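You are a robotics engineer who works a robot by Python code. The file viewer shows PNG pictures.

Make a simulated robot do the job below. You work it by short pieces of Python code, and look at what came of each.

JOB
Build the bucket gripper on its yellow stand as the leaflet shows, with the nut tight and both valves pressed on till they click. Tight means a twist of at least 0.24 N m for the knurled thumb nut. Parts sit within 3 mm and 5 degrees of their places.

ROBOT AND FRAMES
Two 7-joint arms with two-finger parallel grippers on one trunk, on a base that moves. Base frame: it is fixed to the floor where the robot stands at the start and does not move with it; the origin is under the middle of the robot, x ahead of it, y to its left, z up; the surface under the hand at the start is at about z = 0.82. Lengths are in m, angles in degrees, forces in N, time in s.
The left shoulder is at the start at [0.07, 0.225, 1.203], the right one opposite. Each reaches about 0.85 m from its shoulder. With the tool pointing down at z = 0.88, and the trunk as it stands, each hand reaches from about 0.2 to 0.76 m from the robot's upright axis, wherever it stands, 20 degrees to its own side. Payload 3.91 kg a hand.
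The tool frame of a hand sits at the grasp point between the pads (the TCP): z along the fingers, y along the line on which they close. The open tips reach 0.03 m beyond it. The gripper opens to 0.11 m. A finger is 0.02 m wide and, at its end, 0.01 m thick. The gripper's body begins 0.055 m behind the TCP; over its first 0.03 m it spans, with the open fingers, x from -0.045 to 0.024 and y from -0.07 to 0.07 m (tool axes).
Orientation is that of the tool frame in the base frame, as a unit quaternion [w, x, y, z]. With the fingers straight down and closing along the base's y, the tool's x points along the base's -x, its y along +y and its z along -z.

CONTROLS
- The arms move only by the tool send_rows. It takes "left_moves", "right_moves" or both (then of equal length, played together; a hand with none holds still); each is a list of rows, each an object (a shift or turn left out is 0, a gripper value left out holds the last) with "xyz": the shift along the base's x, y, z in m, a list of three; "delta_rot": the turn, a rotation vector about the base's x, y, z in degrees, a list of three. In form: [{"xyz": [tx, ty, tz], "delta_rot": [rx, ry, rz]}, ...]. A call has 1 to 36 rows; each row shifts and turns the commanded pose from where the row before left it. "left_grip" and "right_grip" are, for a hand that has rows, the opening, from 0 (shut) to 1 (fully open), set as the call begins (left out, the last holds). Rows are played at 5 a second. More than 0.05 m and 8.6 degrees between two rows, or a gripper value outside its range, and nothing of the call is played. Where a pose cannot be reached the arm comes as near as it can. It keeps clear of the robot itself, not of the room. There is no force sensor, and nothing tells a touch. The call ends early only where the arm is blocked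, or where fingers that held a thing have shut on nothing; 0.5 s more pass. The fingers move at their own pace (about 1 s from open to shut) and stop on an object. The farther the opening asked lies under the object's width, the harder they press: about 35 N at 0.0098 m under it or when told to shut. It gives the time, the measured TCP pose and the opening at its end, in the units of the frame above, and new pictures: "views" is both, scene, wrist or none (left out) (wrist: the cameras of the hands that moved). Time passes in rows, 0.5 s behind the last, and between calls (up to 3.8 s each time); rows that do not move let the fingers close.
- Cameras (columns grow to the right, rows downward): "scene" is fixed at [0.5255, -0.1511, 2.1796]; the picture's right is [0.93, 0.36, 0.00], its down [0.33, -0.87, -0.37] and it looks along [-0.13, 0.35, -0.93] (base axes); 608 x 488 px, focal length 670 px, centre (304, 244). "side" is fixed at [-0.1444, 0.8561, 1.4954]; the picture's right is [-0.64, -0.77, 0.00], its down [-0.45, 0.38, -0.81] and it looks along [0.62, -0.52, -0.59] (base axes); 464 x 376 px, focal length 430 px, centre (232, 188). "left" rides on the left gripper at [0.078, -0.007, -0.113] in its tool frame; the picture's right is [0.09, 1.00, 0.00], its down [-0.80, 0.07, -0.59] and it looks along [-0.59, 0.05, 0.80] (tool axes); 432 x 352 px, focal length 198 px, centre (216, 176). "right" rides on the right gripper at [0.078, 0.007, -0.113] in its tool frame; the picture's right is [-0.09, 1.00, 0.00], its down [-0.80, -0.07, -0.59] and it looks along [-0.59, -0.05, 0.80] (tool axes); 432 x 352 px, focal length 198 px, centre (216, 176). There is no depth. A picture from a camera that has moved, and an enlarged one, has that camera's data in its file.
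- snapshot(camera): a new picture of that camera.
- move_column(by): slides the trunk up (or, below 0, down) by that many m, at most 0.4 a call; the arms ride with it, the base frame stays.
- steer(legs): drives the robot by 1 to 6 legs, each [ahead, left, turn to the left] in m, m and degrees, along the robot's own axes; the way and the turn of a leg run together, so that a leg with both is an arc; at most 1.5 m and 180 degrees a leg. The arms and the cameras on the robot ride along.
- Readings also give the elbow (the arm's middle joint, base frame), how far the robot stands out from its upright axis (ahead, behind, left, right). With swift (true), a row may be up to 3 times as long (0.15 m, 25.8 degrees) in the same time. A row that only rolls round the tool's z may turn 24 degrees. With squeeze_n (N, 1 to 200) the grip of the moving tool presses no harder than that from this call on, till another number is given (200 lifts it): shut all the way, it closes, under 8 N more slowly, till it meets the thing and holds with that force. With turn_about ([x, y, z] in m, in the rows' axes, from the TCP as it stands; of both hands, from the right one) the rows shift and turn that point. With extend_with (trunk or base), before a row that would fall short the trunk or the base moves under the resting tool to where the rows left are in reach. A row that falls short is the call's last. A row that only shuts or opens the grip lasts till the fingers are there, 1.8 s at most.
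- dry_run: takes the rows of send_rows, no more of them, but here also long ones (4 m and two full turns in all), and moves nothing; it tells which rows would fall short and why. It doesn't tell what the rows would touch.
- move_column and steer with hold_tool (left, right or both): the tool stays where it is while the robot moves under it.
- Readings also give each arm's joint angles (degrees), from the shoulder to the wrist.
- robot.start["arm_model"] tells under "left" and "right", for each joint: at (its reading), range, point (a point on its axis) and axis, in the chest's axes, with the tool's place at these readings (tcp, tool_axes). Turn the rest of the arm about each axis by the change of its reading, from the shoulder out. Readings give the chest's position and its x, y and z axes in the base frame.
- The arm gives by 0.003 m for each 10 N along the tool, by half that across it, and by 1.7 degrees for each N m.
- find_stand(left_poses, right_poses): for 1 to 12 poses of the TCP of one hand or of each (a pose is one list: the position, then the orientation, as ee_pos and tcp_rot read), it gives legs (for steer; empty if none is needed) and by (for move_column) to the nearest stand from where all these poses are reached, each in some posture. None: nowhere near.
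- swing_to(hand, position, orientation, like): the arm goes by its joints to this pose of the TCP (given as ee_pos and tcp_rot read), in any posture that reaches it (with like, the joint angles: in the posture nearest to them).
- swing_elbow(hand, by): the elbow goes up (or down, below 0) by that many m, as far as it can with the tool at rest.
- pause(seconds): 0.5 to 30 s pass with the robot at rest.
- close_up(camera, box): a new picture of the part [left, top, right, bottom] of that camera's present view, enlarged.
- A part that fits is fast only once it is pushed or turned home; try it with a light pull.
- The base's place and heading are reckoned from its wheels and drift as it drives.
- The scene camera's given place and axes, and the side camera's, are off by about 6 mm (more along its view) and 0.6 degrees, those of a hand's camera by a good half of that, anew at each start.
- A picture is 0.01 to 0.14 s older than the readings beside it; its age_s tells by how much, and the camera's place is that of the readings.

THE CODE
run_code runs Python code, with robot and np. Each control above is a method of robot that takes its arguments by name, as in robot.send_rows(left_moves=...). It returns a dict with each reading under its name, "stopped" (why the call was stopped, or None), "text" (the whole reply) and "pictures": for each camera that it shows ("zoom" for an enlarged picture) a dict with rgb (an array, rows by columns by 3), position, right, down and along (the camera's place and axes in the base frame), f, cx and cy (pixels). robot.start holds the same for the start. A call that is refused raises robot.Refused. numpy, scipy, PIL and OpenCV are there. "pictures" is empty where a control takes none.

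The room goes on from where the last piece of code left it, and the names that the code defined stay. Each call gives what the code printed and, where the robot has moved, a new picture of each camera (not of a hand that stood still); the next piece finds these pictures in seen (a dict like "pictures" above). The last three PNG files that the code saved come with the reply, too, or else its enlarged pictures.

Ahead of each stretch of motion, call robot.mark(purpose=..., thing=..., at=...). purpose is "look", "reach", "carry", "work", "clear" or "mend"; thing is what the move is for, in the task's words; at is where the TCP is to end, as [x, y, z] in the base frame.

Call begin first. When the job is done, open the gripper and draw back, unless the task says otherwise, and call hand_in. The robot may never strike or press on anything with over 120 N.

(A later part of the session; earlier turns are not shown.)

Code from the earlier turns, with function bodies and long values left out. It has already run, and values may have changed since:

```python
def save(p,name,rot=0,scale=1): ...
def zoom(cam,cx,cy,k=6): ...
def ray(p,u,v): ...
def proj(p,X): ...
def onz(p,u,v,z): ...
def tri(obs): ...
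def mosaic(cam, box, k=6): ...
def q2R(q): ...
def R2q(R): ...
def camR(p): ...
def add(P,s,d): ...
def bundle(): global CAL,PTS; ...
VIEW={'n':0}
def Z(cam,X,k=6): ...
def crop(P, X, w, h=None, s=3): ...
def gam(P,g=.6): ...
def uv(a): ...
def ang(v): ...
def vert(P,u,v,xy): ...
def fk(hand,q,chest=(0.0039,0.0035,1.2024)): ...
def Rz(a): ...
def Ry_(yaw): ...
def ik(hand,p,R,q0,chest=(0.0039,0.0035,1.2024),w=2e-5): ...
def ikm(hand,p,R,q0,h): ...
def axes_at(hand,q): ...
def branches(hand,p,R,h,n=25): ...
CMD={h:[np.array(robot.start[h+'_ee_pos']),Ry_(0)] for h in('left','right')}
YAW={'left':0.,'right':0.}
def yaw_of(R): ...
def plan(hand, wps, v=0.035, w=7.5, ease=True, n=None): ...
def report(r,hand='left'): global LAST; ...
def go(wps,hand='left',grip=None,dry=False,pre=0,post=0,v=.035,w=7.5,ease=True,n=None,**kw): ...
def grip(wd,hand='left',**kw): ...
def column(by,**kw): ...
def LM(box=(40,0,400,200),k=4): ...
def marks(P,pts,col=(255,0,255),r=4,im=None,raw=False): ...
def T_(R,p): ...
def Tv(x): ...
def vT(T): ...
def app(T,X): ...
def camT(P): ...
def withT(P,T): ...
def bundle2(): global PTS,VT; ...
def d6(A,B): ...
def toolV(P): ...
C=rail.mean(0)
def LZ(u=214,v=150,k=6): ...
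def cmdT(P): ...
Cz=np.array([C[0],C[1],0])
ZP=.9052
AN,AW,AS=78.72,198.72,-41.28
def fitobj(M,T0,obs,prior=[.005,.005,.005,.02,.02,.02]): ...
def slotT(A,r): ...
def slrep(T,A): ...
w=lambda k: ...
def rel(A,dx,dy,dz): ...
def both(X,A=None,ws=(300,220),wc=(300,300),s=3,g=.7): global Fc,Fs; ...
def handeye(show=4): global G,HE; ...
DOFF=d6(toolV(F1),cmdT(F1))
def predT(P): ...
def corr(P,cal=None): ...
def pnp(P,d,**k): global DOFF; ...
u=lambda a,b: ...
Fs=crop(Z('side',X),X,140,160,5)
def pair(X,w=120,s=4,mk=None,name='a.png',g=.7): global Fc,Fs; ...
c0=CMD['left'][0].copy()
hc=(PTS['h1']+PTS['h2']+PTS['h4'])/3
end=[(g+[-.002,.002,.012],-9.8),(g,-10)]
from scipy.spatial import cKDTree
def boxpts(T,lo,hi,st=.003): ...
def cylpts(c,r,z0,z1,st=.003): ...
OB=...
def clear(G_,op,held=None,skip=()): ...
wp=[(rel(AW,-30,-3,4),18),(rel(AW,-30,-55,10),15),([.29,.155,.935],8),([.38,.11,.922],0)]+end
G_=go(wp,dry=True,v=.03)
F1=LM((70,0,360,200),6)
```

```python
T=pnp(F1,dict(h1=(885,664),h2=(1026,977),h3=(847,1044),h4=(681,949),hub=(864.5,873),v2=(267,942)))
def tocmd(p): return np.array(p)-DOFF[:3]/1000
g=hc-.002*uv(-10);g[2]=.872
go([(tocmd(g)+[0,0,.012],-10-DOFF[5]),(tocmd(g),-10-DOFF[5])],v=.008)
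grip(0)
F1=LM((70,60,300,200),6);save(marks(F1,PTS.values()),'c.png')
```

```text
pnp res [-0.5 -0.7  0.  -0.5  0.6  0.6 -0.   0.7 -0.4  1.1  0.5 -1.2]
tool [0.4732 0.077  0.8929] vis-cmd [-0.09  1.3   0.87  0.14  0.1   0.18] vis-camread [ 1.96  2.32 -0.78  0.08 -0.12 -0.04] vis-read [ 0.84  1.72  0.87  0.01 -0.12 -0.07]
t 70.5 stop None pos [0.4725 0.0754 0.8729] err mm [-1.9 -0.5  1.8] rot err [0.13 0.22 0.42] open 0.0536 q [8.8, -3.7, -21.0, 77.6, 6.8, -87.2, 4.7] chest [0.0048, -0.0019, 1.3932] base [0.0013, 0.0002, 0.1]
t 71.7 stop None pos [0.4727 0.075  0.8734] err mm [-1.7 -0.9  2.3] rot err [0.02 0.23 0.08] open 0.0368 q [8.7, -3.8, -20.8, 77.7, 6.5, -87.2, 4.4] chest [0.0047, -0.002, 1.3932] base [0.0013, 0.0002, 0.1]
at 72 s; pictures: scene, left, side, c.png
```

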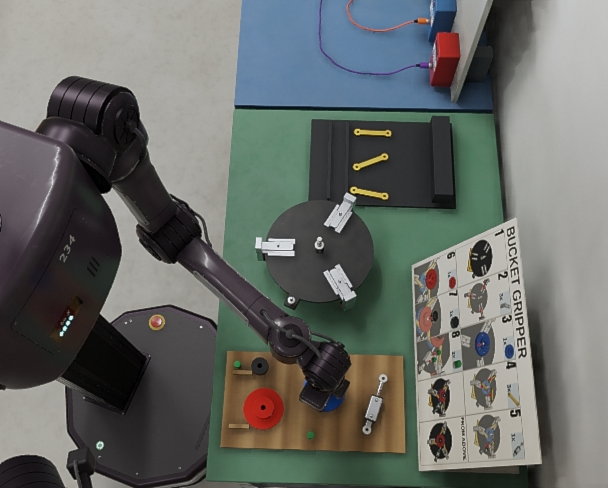

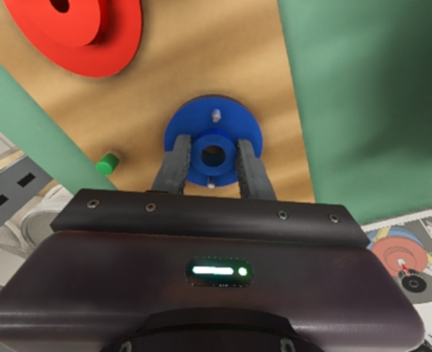

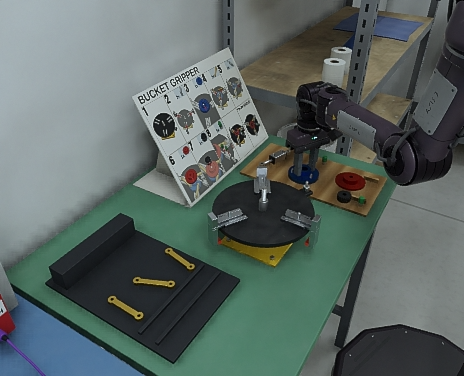

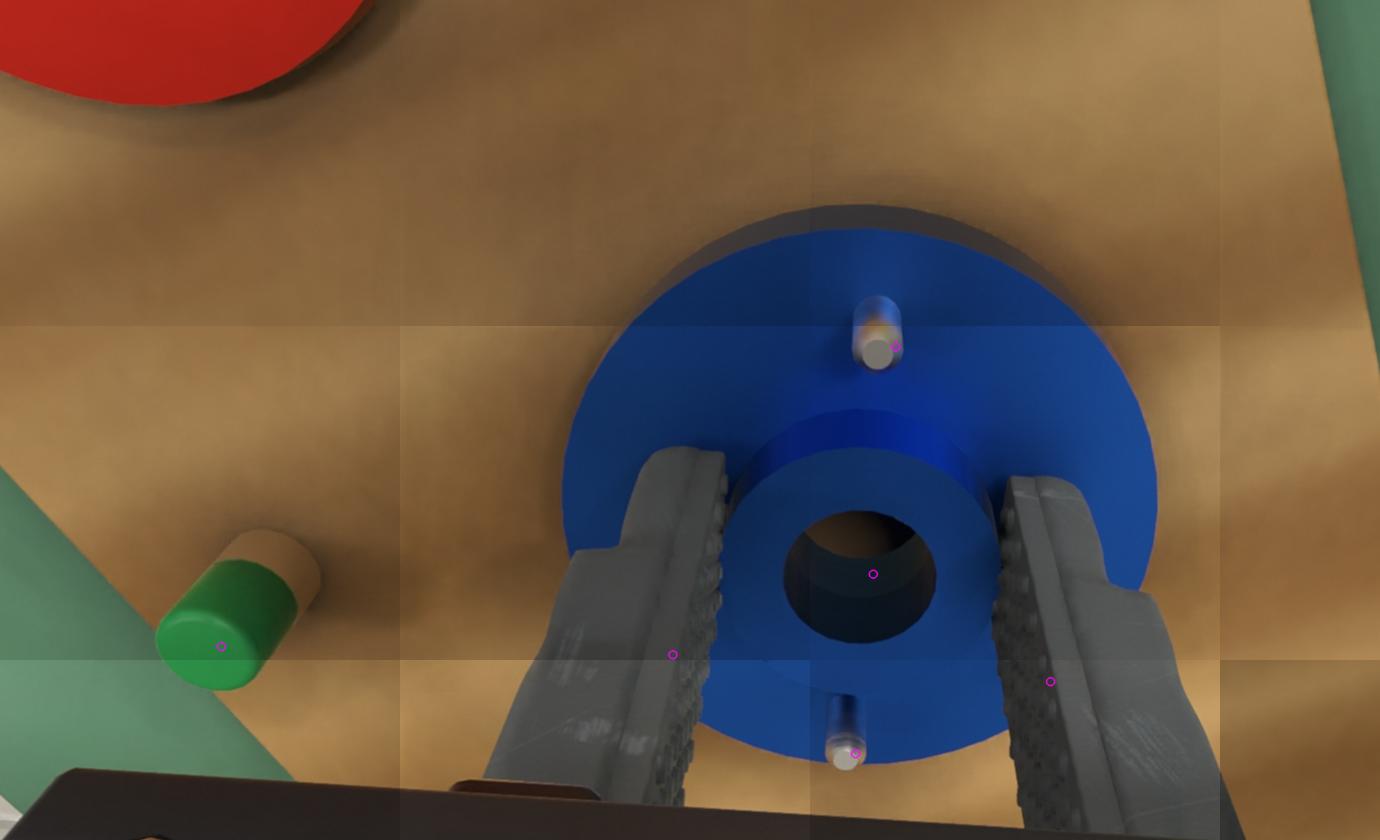

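```python
c0=CMD['left'][0].copy();HY=-50.0
held=cylpts([-.002,0],.041,.033,.045,.004)
t=tocmd(Cz-.002*uv(HY))
def up(p,z): return np.array([p[0],p[1],z])
for y1,y2 in((-50,-70),(-60,-80),(-40,-55)):
    wp=[(c0+[0,.005,.03],y1),([.445,.15,1.0],y2),(up(t,1.02)+[.008,-.02,0],HY-2),(up(t,1.012),HY),(up(t,.981),HY)]
    G_=go(wp,dry=True,v=.025);clear(G_,.037,held,skip=('hub',))
```

```text
DRY 22 every row is in reach
clear mm,row {'stud': (0.5, 20.8), 'slN': (24.2, 22.0), 'slS': (24.2, 22.0), 'slW': (24.2, 22.0)}
DRY 23 every row is in reach
clear mm,row {'stud': (0.6, 21.8), 'slN': (24.2, 23.0), 'slS': (24.2, 23.0), 'slW': (24.2, 23.0)}
DRY 20 every row is in reach
clear mm,row {'stud': (0.7, 18.8), 'slN': (24.2, 20.0), 'slS': (24.2, 20.0), 'slW': (24.2, 20.0)}
at 72 s; pictures: scene, side
```

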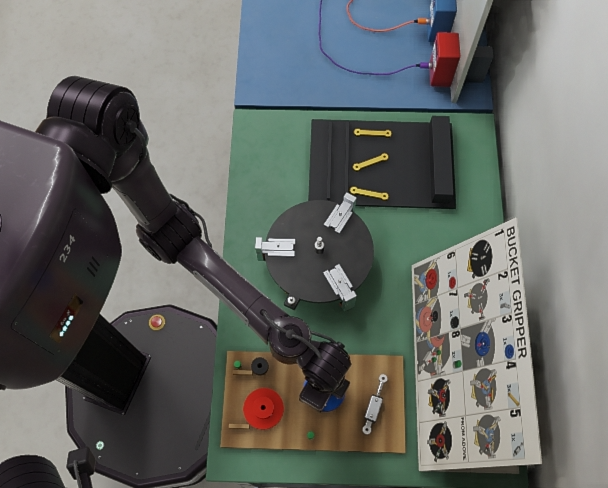

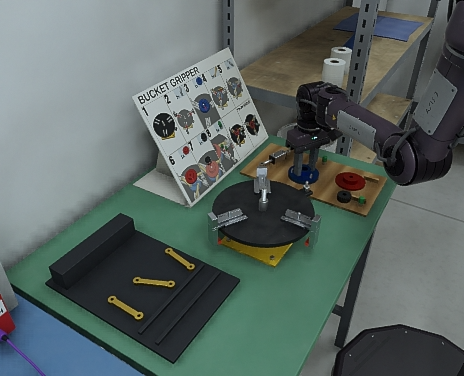

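```python
def gos(segs,grip=None,dry=False,pre=0,hand='left',**kw):
    sv=(CMD[hand][0].copy(),YAW[hand]);rows=[{'xyz':[0,0,0]}]*pre;Gs=[]
    for s in segs:
        r_,G1=plan(hand,s[0],s[1],s[2] if len(s)>2 else 7.5);rows=rows+r_;Gs.append(G1 if not Gs else G1[1:]);CMD[hand][0]=G1[-1,:3].copy();YAW[hand]=G1[-1,3]
    CMD[hand][0],YAW[hand]=sv;Gs=np.vstack(Gs)
    t=robot.dry_run(**{hand+'_moves':rows})['text']
    if dry or t!='every row is in reach':
        print('DRY',len(rows),t)
        if not dry: raise RuntimeError('not moved')
        return Gs
    a={hand+'_moves':rows}
    if grip is not None: a[hand+'_grip']=min(1,grip/.11)
    r=robot.send_rows(**a,**kw);VIEW['n']+=1
    CMD[hand][0]=Gs[-1,:3].copy();YAW[hand]=Gs[-1,3];report(r,hand)
    if r['stopped']: print(r['text']); raise RuntimeError('stopped')
    return r
robot.mark(purpose='carry',thing='blue hub',at=up(t,.95).tolist())
gos([([(c0+[0,.005,.03],-40),([.445,.15,1.0],-55),(up(t,1.02)+[.008,-.02,0],HY-1),(up(t,1.016),HY)],.028),([(up(t,.979),HY)],.012)])
for k in('h1','h2','h3','h4','hub'): PTS.pop(k)
F1=LM((70,0,360,200),6);save(marks(F1,PTS.values()),'c.png')
pair(Cz+[0,0,.945],300,3)
```

```text
t 76.8 stop None pos [0.3725 0.3291 0.9781] err mm [-0.1  0.1 -0.9] rot err [0.26 0.01 0.1 ] open 0.0361 q [-9.6, -4.8, 20.5, 115.9, -4.7, -105.2, -66.3] chest [0.003, -0.0, 1.3919] base [0.0013, 0.0002, 0.1]
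at 77 s; pictures: scene, left, side, c.png, a.png
```

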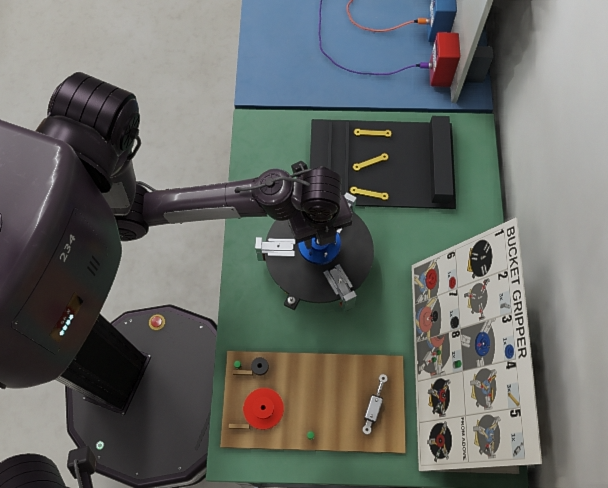

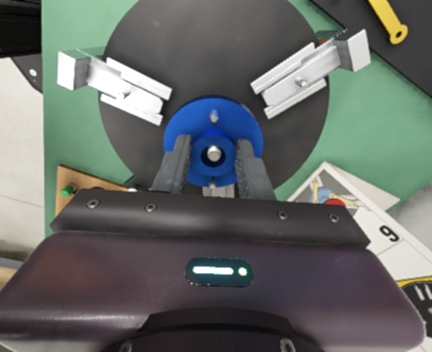

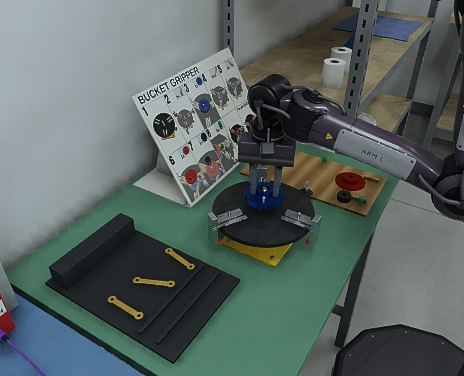

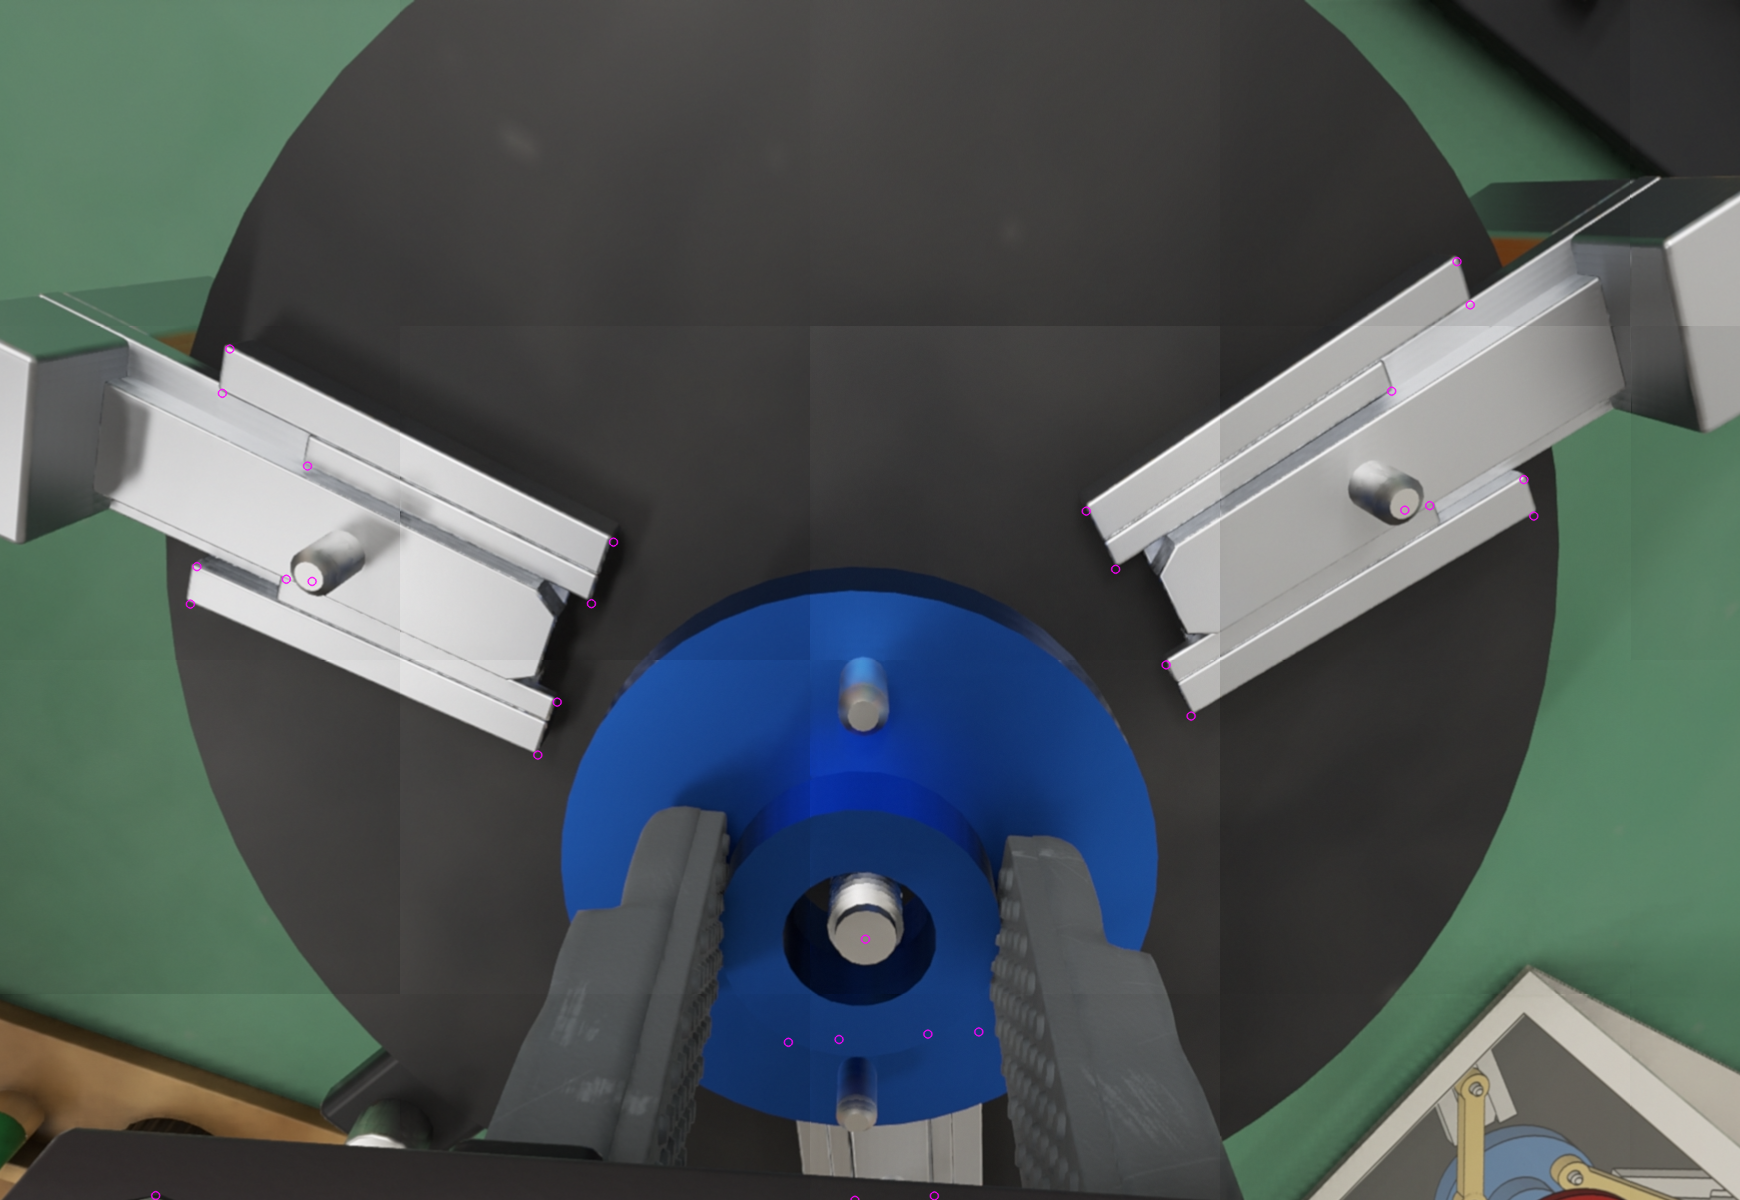

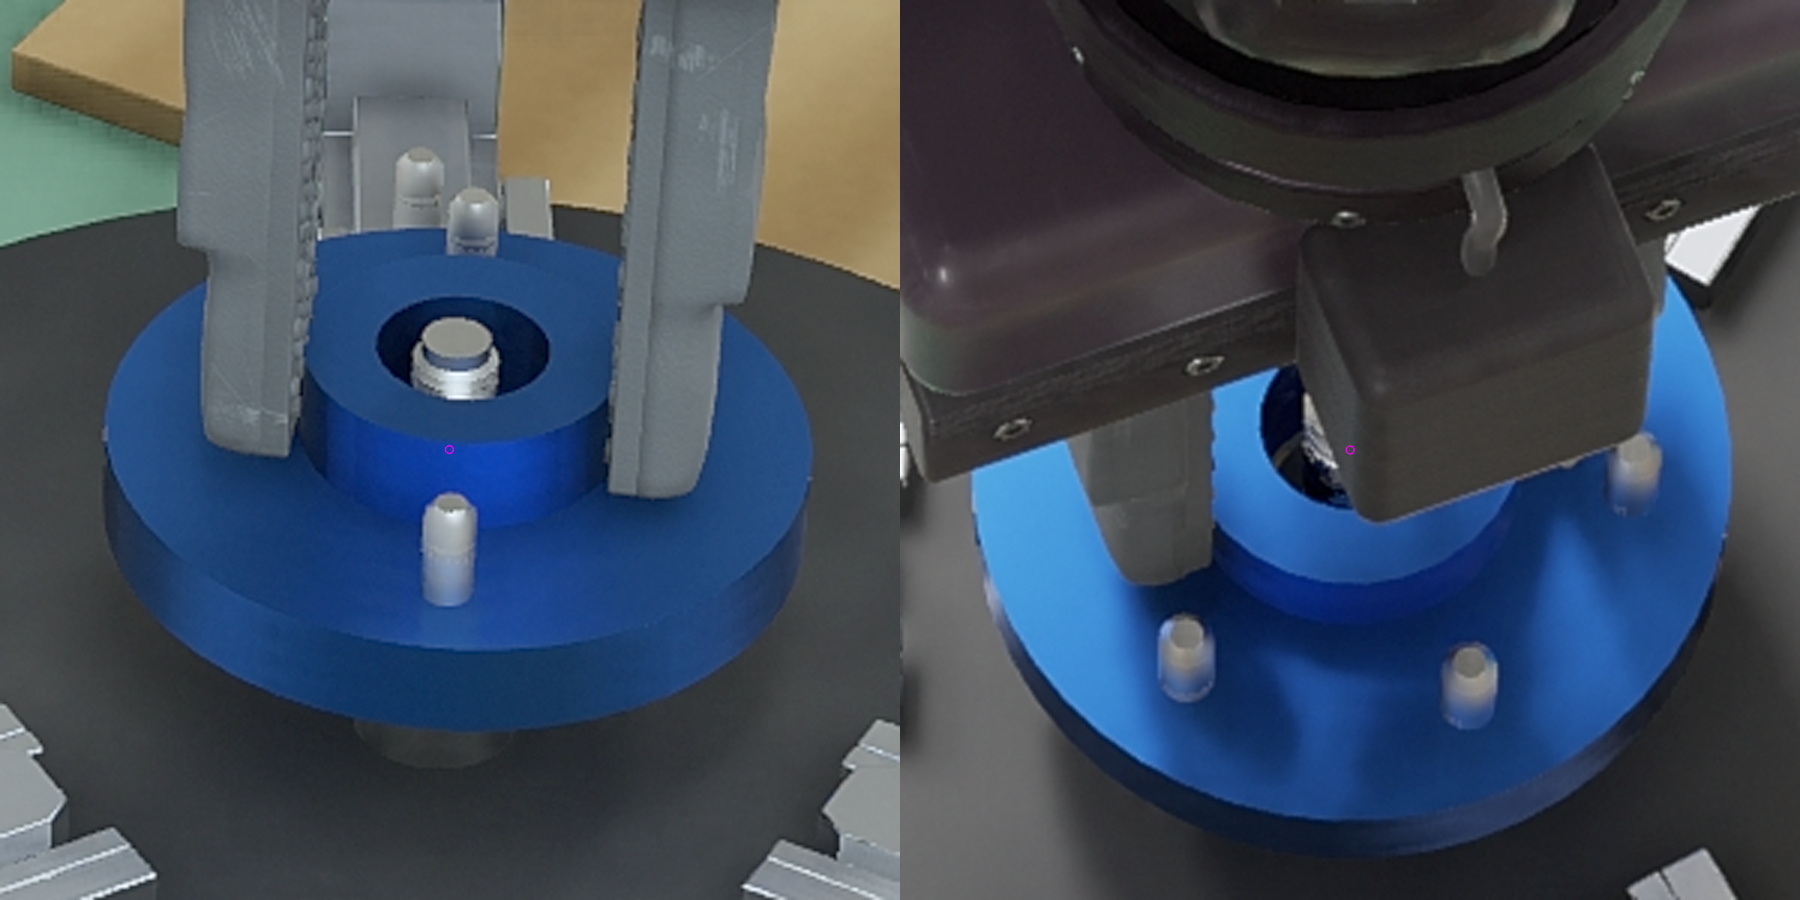

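```python
T=pnp(F1,dict(stud=(865.5,938),pW=(309,577),pN=(1404,504),Wp_oo=(228,344),Wp_io=(614,539),Wp_li=(592,600),Wm_li=(557,699),Wm_io=(536,753),Wm_oo=(186,601),Na_io=(1086,505),Na_li=(1115,564),Nb_li=(1165,660),Nb_io=(1192,713),Na_oo=(1456,256),Nb_oo=(1536,511)))
HM={'c':(0,0,.0245),'p0':(.031,0,.0245),'p60':(.0155,.02685,.0245),'m60':(.0155,-.02685,.0245),'p180':(-.031,0,.0245)}
Th=fitobj(HM,T_(Rz(HY),Cz+[0,0,.935]),[(F1,1,dict(c=(859.5,940),p180=(863,713),p0=(857,1118))),(Fs,1,dict(c=(463,348),p180=(451,502),p0=(474,195))),(Fc,1,dict(m60=(1186,633),p0=(1471,661),p60=(1637,451)))])
def hubrep(Th): print('hub off',((Th[:3,3]-Cz-[0,0,ZP])*1000).round(2),'yaw',ang(Th[:3,0]).round(2),'axis',np.degrees(Th[:2,2]).round(2))
hubrep(Th);print((PTS['stud']-C)*1000);handeye()
```

```text
pnp res [-0.  -2.6  0.9  0.5  1.4  0.6 -0.9  0.5 -1.9 -0.8 -1.9  0.1 -1.1 -0.   0.5 -0.8  1.9  0.  -0.   1.5  0.5  0.8  1.2  0.8 -0.8 -0.8  1.2 -0.5 -1.7 -0.1]
tool [0.3728 0.329  0.98  ] vis-cmd [ 0.24 -0.03  1.03  0.22  0.04  0.02] vis-camread [ 2.47  0.56 -0.57  0.2  -0.09 -0.06] vis-read [ 0.31 -0.09  1.93 -0.03  0.03 -0.08]
res [ 0.9  0.2  0.9  0.6  0.7  1.4  0.1 -1.   0.4  1.2  0.   1.8 -0.3 -0.1 -0.5  1.  -1.5 -1.1]
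hub off [ 0.3  -2.19 29.1 ] yaw -45.9 axis [0.9  0.55]
[-0.3152 -0.0478 48.2531]
HE [ 0.39  1.33 -1.82] [0.16 0.36 0.09] G [-1.68 -0.69 -0.31] [0.   0.06 0.04] fing [ 3.   1.   4.9  4.9 -1.2 -0.3 -3.   2.1]
at 77 s; pictures: none, as the robot has not moved
```

```python
def corrmove(T,pt,target,dyaw):
    # command that brings the held point pt (vision frame) to target while the hand yaws by dyaw
    new=np.array(target)+Rz(dyaw)@(T[:3,3]-pt)
    return CMD['left'][0]+new-T[:3,3],YAW['left']+dyaw
pt=app(Th,[0,0,.006]);CS=Cz+[-.0001,0,0]
p,y=corrmove(T,pt,up(CS,pt[2]),HY-ang(Th[:3,0]))
go([(p+[0,0,-.002],y),(p+[0,0,-.014],y)],v=.003,w=2)
pair(Cz+[0,0,.935],300,3)
```

```text
t 78.7 stop None pos [0.3715 0.3317 0.9655] err mm [-0.8  0.4  0.5] rot err [-0.2   0.1   0.09] open 0.0361 q [-9.8, -5.6, 21.8, 114.0, -6.3, -103.1, -70.3] chest [0.0031, -0.0001, 1.3919] base [0.0013, 0.0002, 0.1]
at 79 s; pictures: scene, left, side, a.png
```

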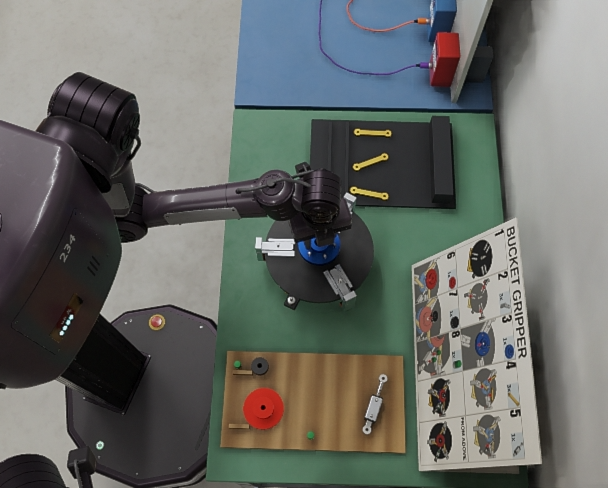

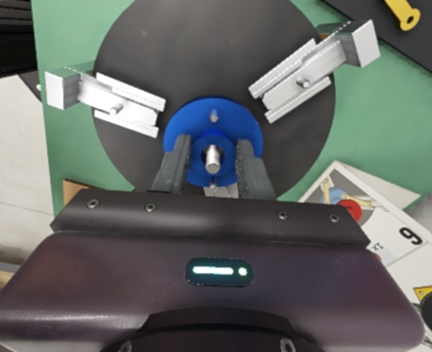

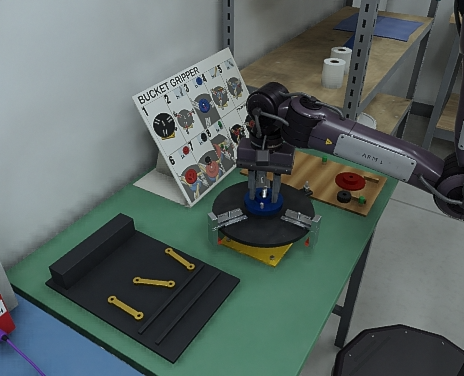

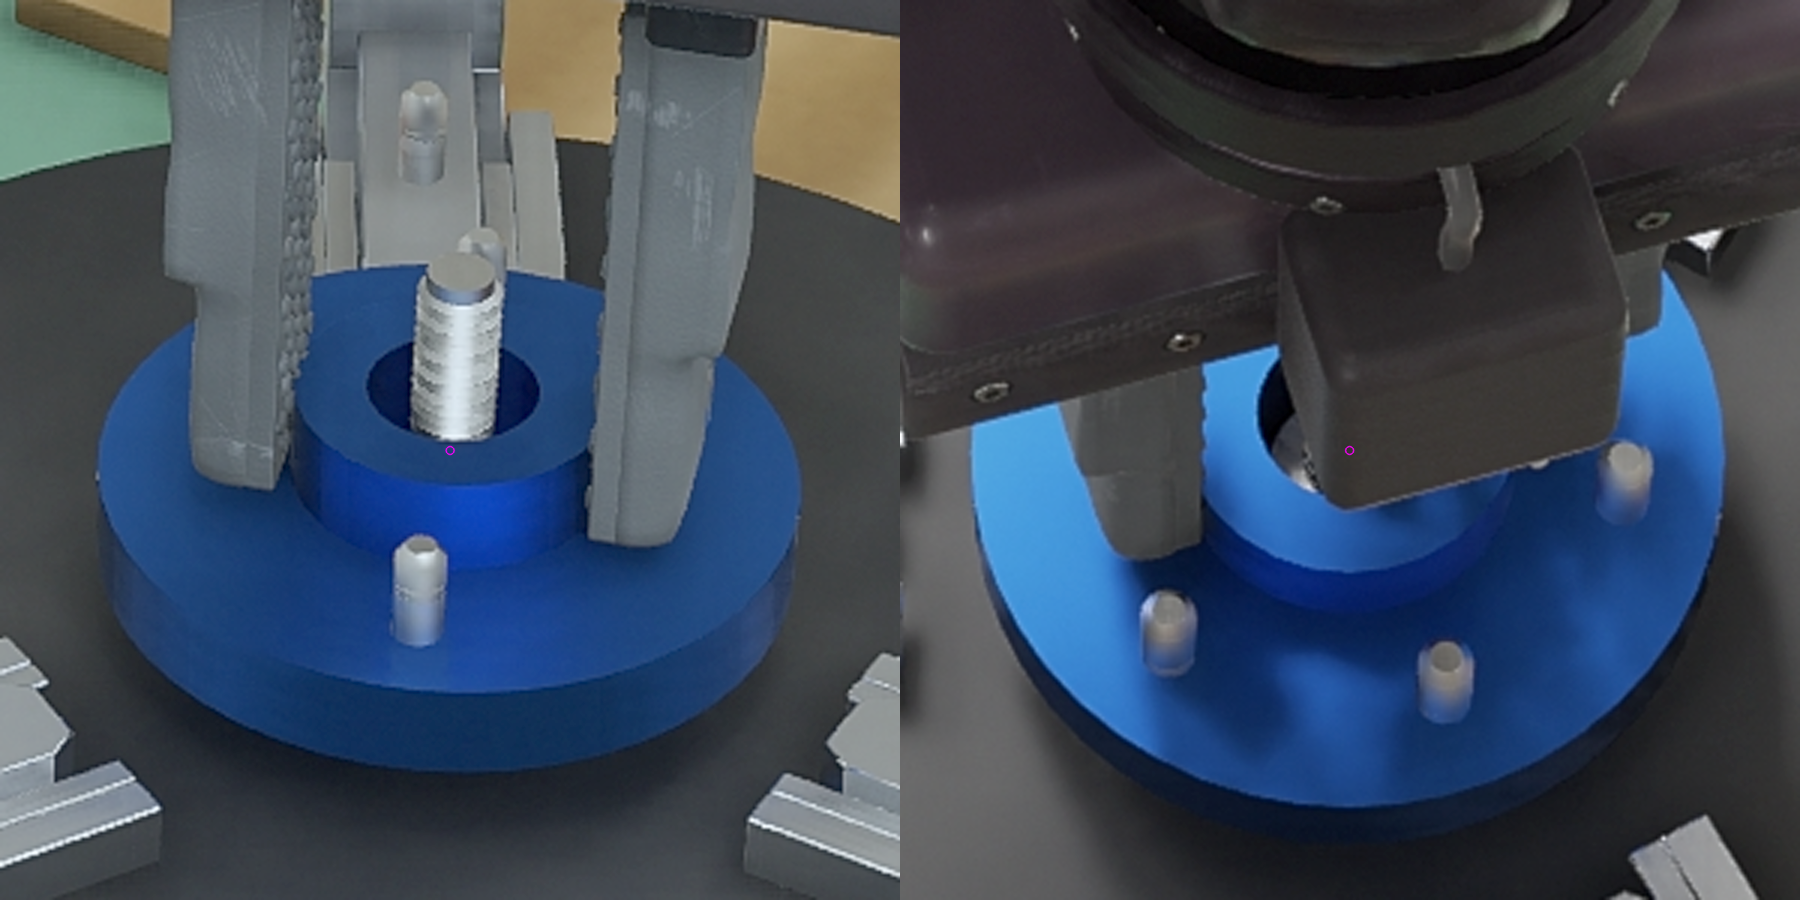

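```python
Th=fitobj(HM,T_(Rz(HY),Cz+[0,0,.92]),[(Fs,1,dict(c=(453,389),p180=(422,544),p0=(482,236))),(Fc,1,dict(m60=(1169,608),p0=(1446,658),p60=(1627,459)))])
hubrep(Th)
dz=Th[2,3]-ZP
assert dz<.018
p=CMD['left'][0]+[0,0,-dz-.0006];y=YAW['left']+HY-ang(Th[:3,0])
go([(p,y)],v=.004)
pair(Cz+[0,0,.925],300,3)
```

```text
res [-0.1 -1.5 -0.4  0.5  0.4  0.6 -0.6  0.5  0.8 -0.2 -0.2 -0.2]
hub off [-0.89  0.27 15.35] yaw -50.08 axis [1.05 0.8 ]
t 80.2 stop None pos [0.3711 0.3306 0.951 ] err mm [-1.2 -0.7  1.9] rot err [-0.15  0.21  0.01] open 0.0361 q [-10.1, -5.4, 21.6, 111.8, -6.4, -100.6, -70.0] chest [0.0028, -0.0003, 1.3919] base [0.0013, 0.0002, 0.1]
at 80 s; pictures: scene, left, side, a.png
```

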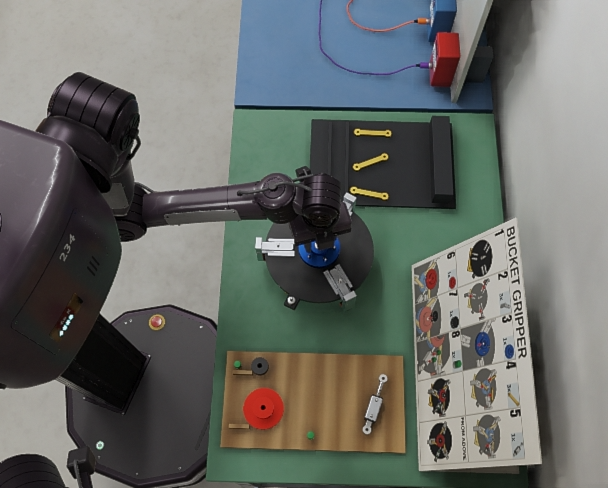

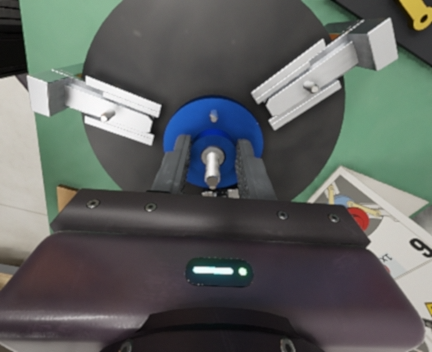

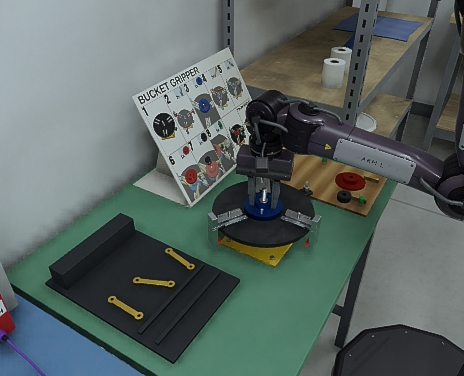

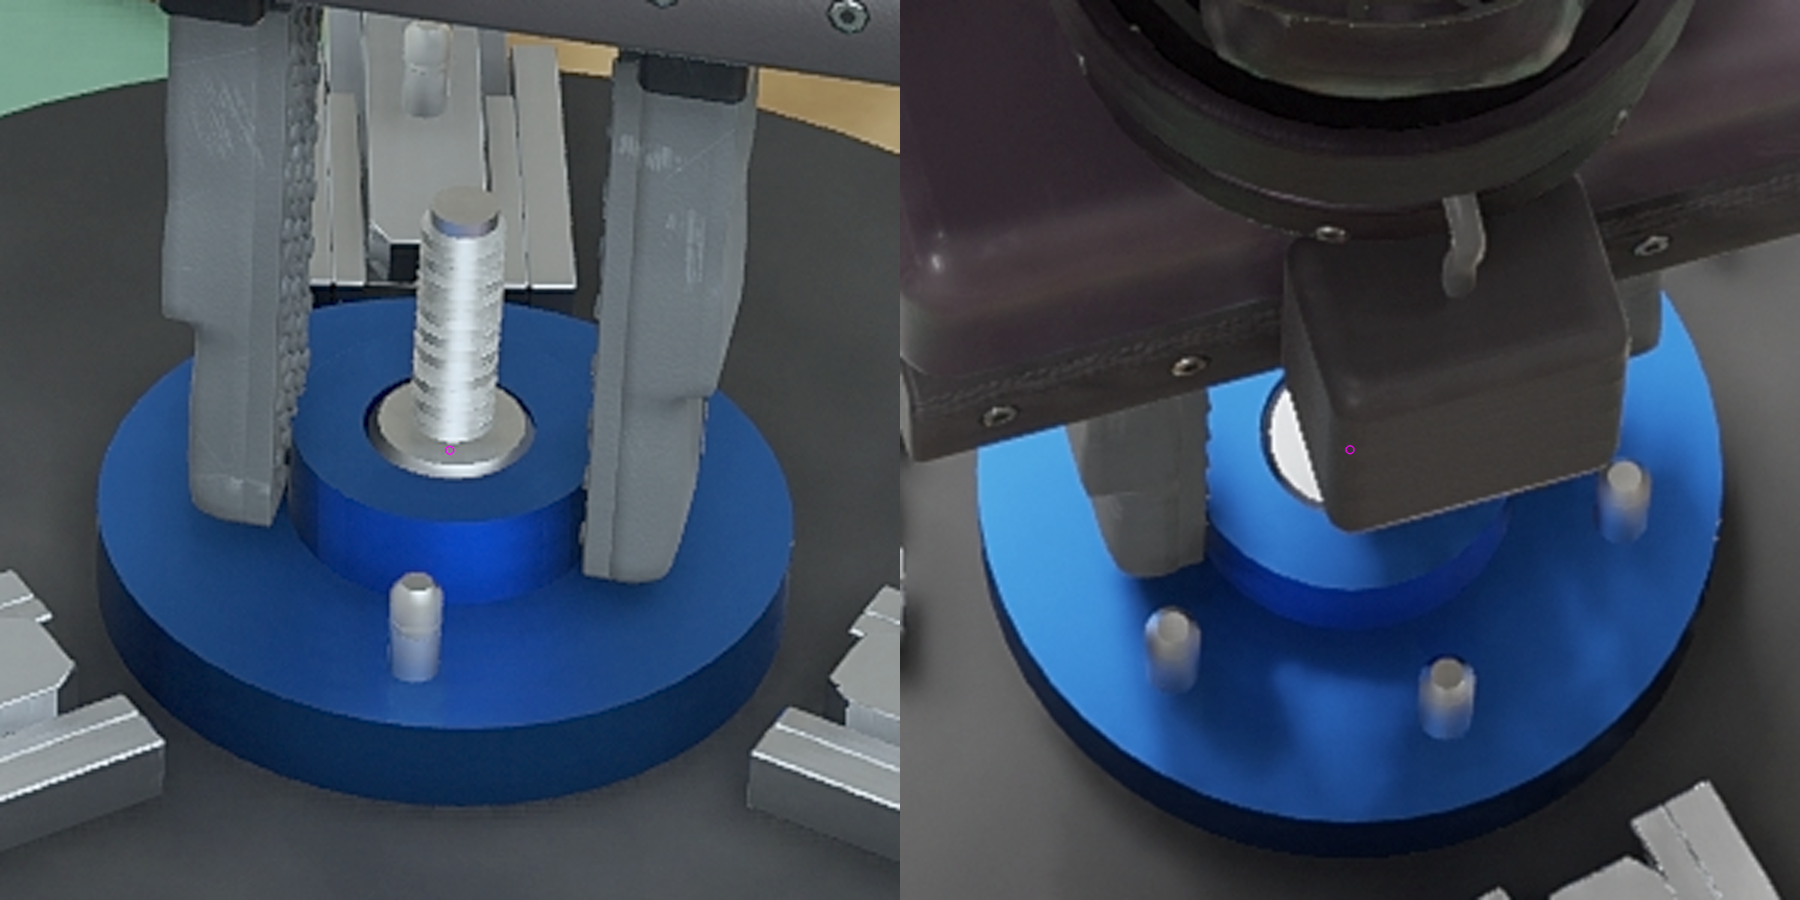

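```python
Th=fitobj(HM,T_(Rz(HY),Cz+[0,0,ZP]),[(Fs,1,dict(c=(449,426),p180=(417,581))),(Fc,1,dict(m60=(1173,626),p0=(1448,675),p60=(1626,476)))])
hubrep(Th)
c0=CMD['left'][0].copy()
robot.mark(purpose='clear',thing='blue hub',at=(c0+[0,0,.03]).tolist())
grip(.046)
OB['hub']=np.vstack([cylpts(C,.041,.905,.9172),cylpts(C,.019,.917,.9297)]+[cylpts(Cz+.031*uv(HY+a),.003,.917,.9297) for a in(0,60,-60,180)])
def linkgrasp(l,flip=False):
    a,b=PTS['l%sa'%l],PTS['l%sb'%l];y=ang(b-a)+(180 if flip else 0)
    return up((a+b)/2+.004*uv(y),.8595),y
g,y=linkgrasp(1)
wp=[(c0+.012*uv(126)+[0,0,.022],YAW['left']),(c0+.05*uv(120)+[0,0,.034],-52),(tocmd(g)+[-.005,-.005,.085],-5),(tocmd(g)+[0,0,.016],y)]
G_=go(wp,dry=True,v=.03);clear(G_,.046)
pair(Cz+[0,0,.925],260,3,mk=app(Th,list(HM.values())))
```

```text
res [-0.8 -0.5 -0.1  0.3 -0.6  0.5  0.1 -0.1 -0.2 -0.1]
hub off [-0.74  0.89 -0.37] yaw -50.04 axis [ 1.21 -0.19]
t 81.2 stop None pos [0.3711 0.3302 0.9513] err mm [-1.2 -1.1  2.2] rot err [ 0.2  -0.1   0.11] open 0.0464 q [-10.5, -5.4, 21.4, 112.1, -6.4, -100.2, -69.8] chest [0.0028, -0.0001, 1.3919] base [0.0013, 0.0002, 0.1]
DRY 13 every row is in reach
clear mm,row {'disc': (16.3, 0.0), 'stud': (12.8, 0.0), 'slN': (0.4, 7.6), 'slW': (16.8, 0.0), 'hub': (3.8, 0.2)}
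at 81 s; pictures: scene, left, side, a.png
```

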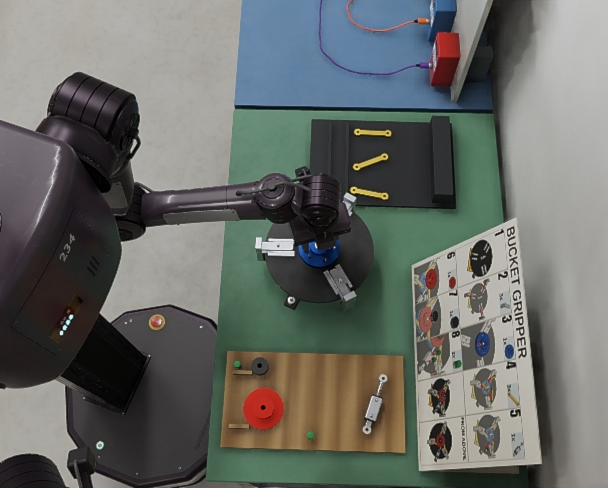

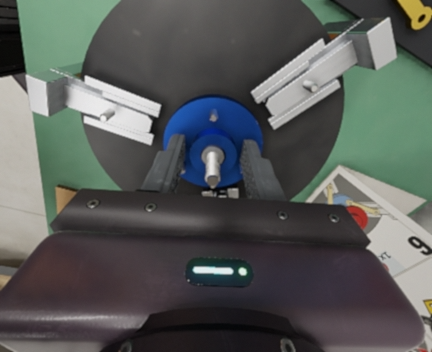

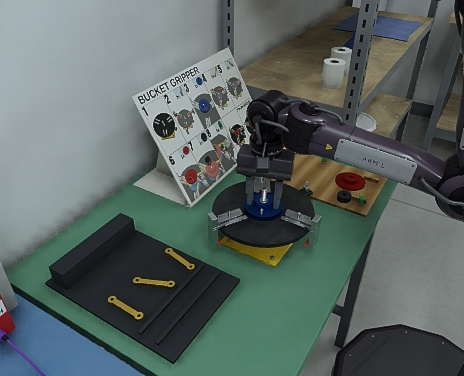

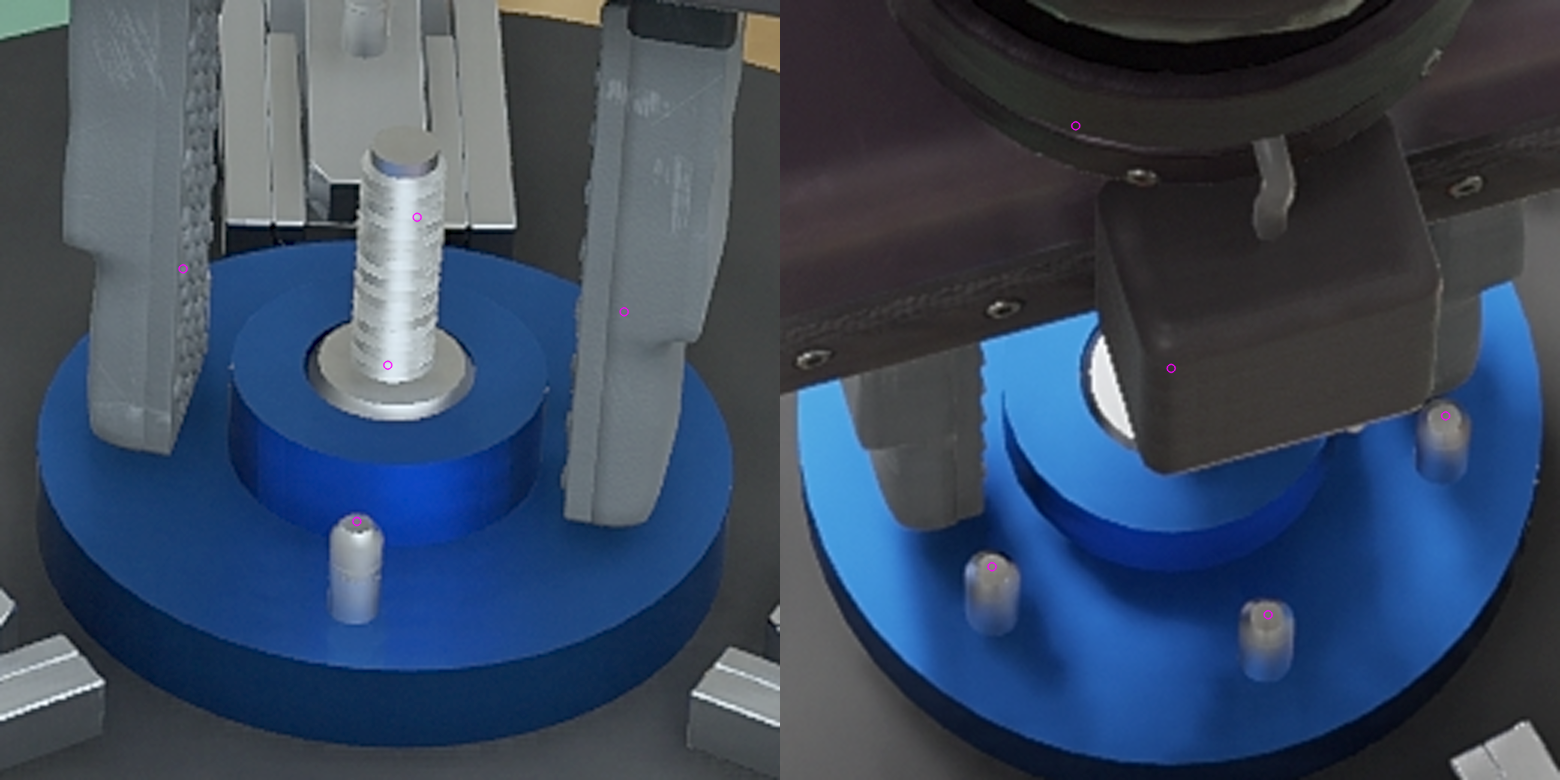

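```python
def clear(G_,op,held=None,skip=(),need=None):
    F=np.vstack([boxpts(np.eye(4),[-.01,op/2,0.008],[.01,op/2+.01,.03]),boxpts(np.eye(4),[-.011,op/2,-.055],[.011,op/2+.017,.008],.005)]);F=np.vstack([F,F*[1,-1,1],boxpts(np.eye(4),[-.045,-.07,-.06],[.024,.07,-.055],.01)])
    if held is not None: F=np.vstack([F,held])
    tt=np.linspace(0,len(G_)-1,(len(G_)-1)*5+1);Gi=np.stack([np.interp(tt,np.arange(len(G_)),G_[:,i]) for i in range(4)],1)
    Gi=np.vstack([Gi[:1]]*4+[Gi]+[Gi[-1:]]*4);Gi=np.stack([np.convolve(Gi[:,i],np.ones(5)/5,'valid') for i in range(4)],1)
    W=np.array([app(T_(Ry_(q[3]),q[:3]+DOFF[:3]/1000),F) for q in Gi]);res={};bad=[]
    for k,P in OB.items():
        if k in skip: continue
        d=np.minimum(cKDTree(P).query(W.reshape(-1,3),distance_upper_bound=.03)[0].reshape(len(Gi),-1).min(1),.03)
        if d.min()<.03: res[k]=(float(round(d.min()*1000,1)),float(d.argmin()/5))
        if need and d.min()<min(need,d[0]-.0012,d[-1]-.0012): bad.append(k)
    print('clear mm,row',res)
    if bad: raise RuntimeError('too close: %s'%bad)
def sgo(segs,op,held=None,skip=(),need=.007,**kw):
    G_=gos(segs,dry=True);clear(G_,op,held,skip,need);return gos(segs,**kw)
robot.mark(purpose='reach',thing='yellow link',at=g.tolist())
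wp=[(c0+.012*uv(126)+[0,0,.022],YAW['left']),(c0+.05*uv(120)+[0,0,.034],-52),(tocmd(g)+[-.014,-.016,.105],-8),(tocmd(g)+[0,0,.022],y)]
sgo([(wp,.03)],.046)
F1=LM((120,0,400,200),6);save(marks(F1,PTS.values()),'c.png')
pair(Cz+[0,0,.925],260,3,mk=app(Th,list(HM.values())))
```

```text
DRY 13 every row is in reach
clear mm,row {'disc': (14.7, 0.0), 'stud': (12.7, 0.0), 'slN': (6.4, 13.8), 'slW': (16.2, 0.0), 'hub': (2.9, 0.0)}
t 84.6 stop None pos [0.4274 0.5198 0.8809] err mm [-1.  -0.4  0.4] rot err [-0.12  0.11  0.08] open 0.0464 q [13.8, 9.5, 37.2, 70.3, 13.6, -87.0, -43.9] chest [0.0045, 0.0009, 1.3927] base [0.0013, 0.0002, 0.1]
at 85 s; pictures: scene, left, side, c.png, a.png
```

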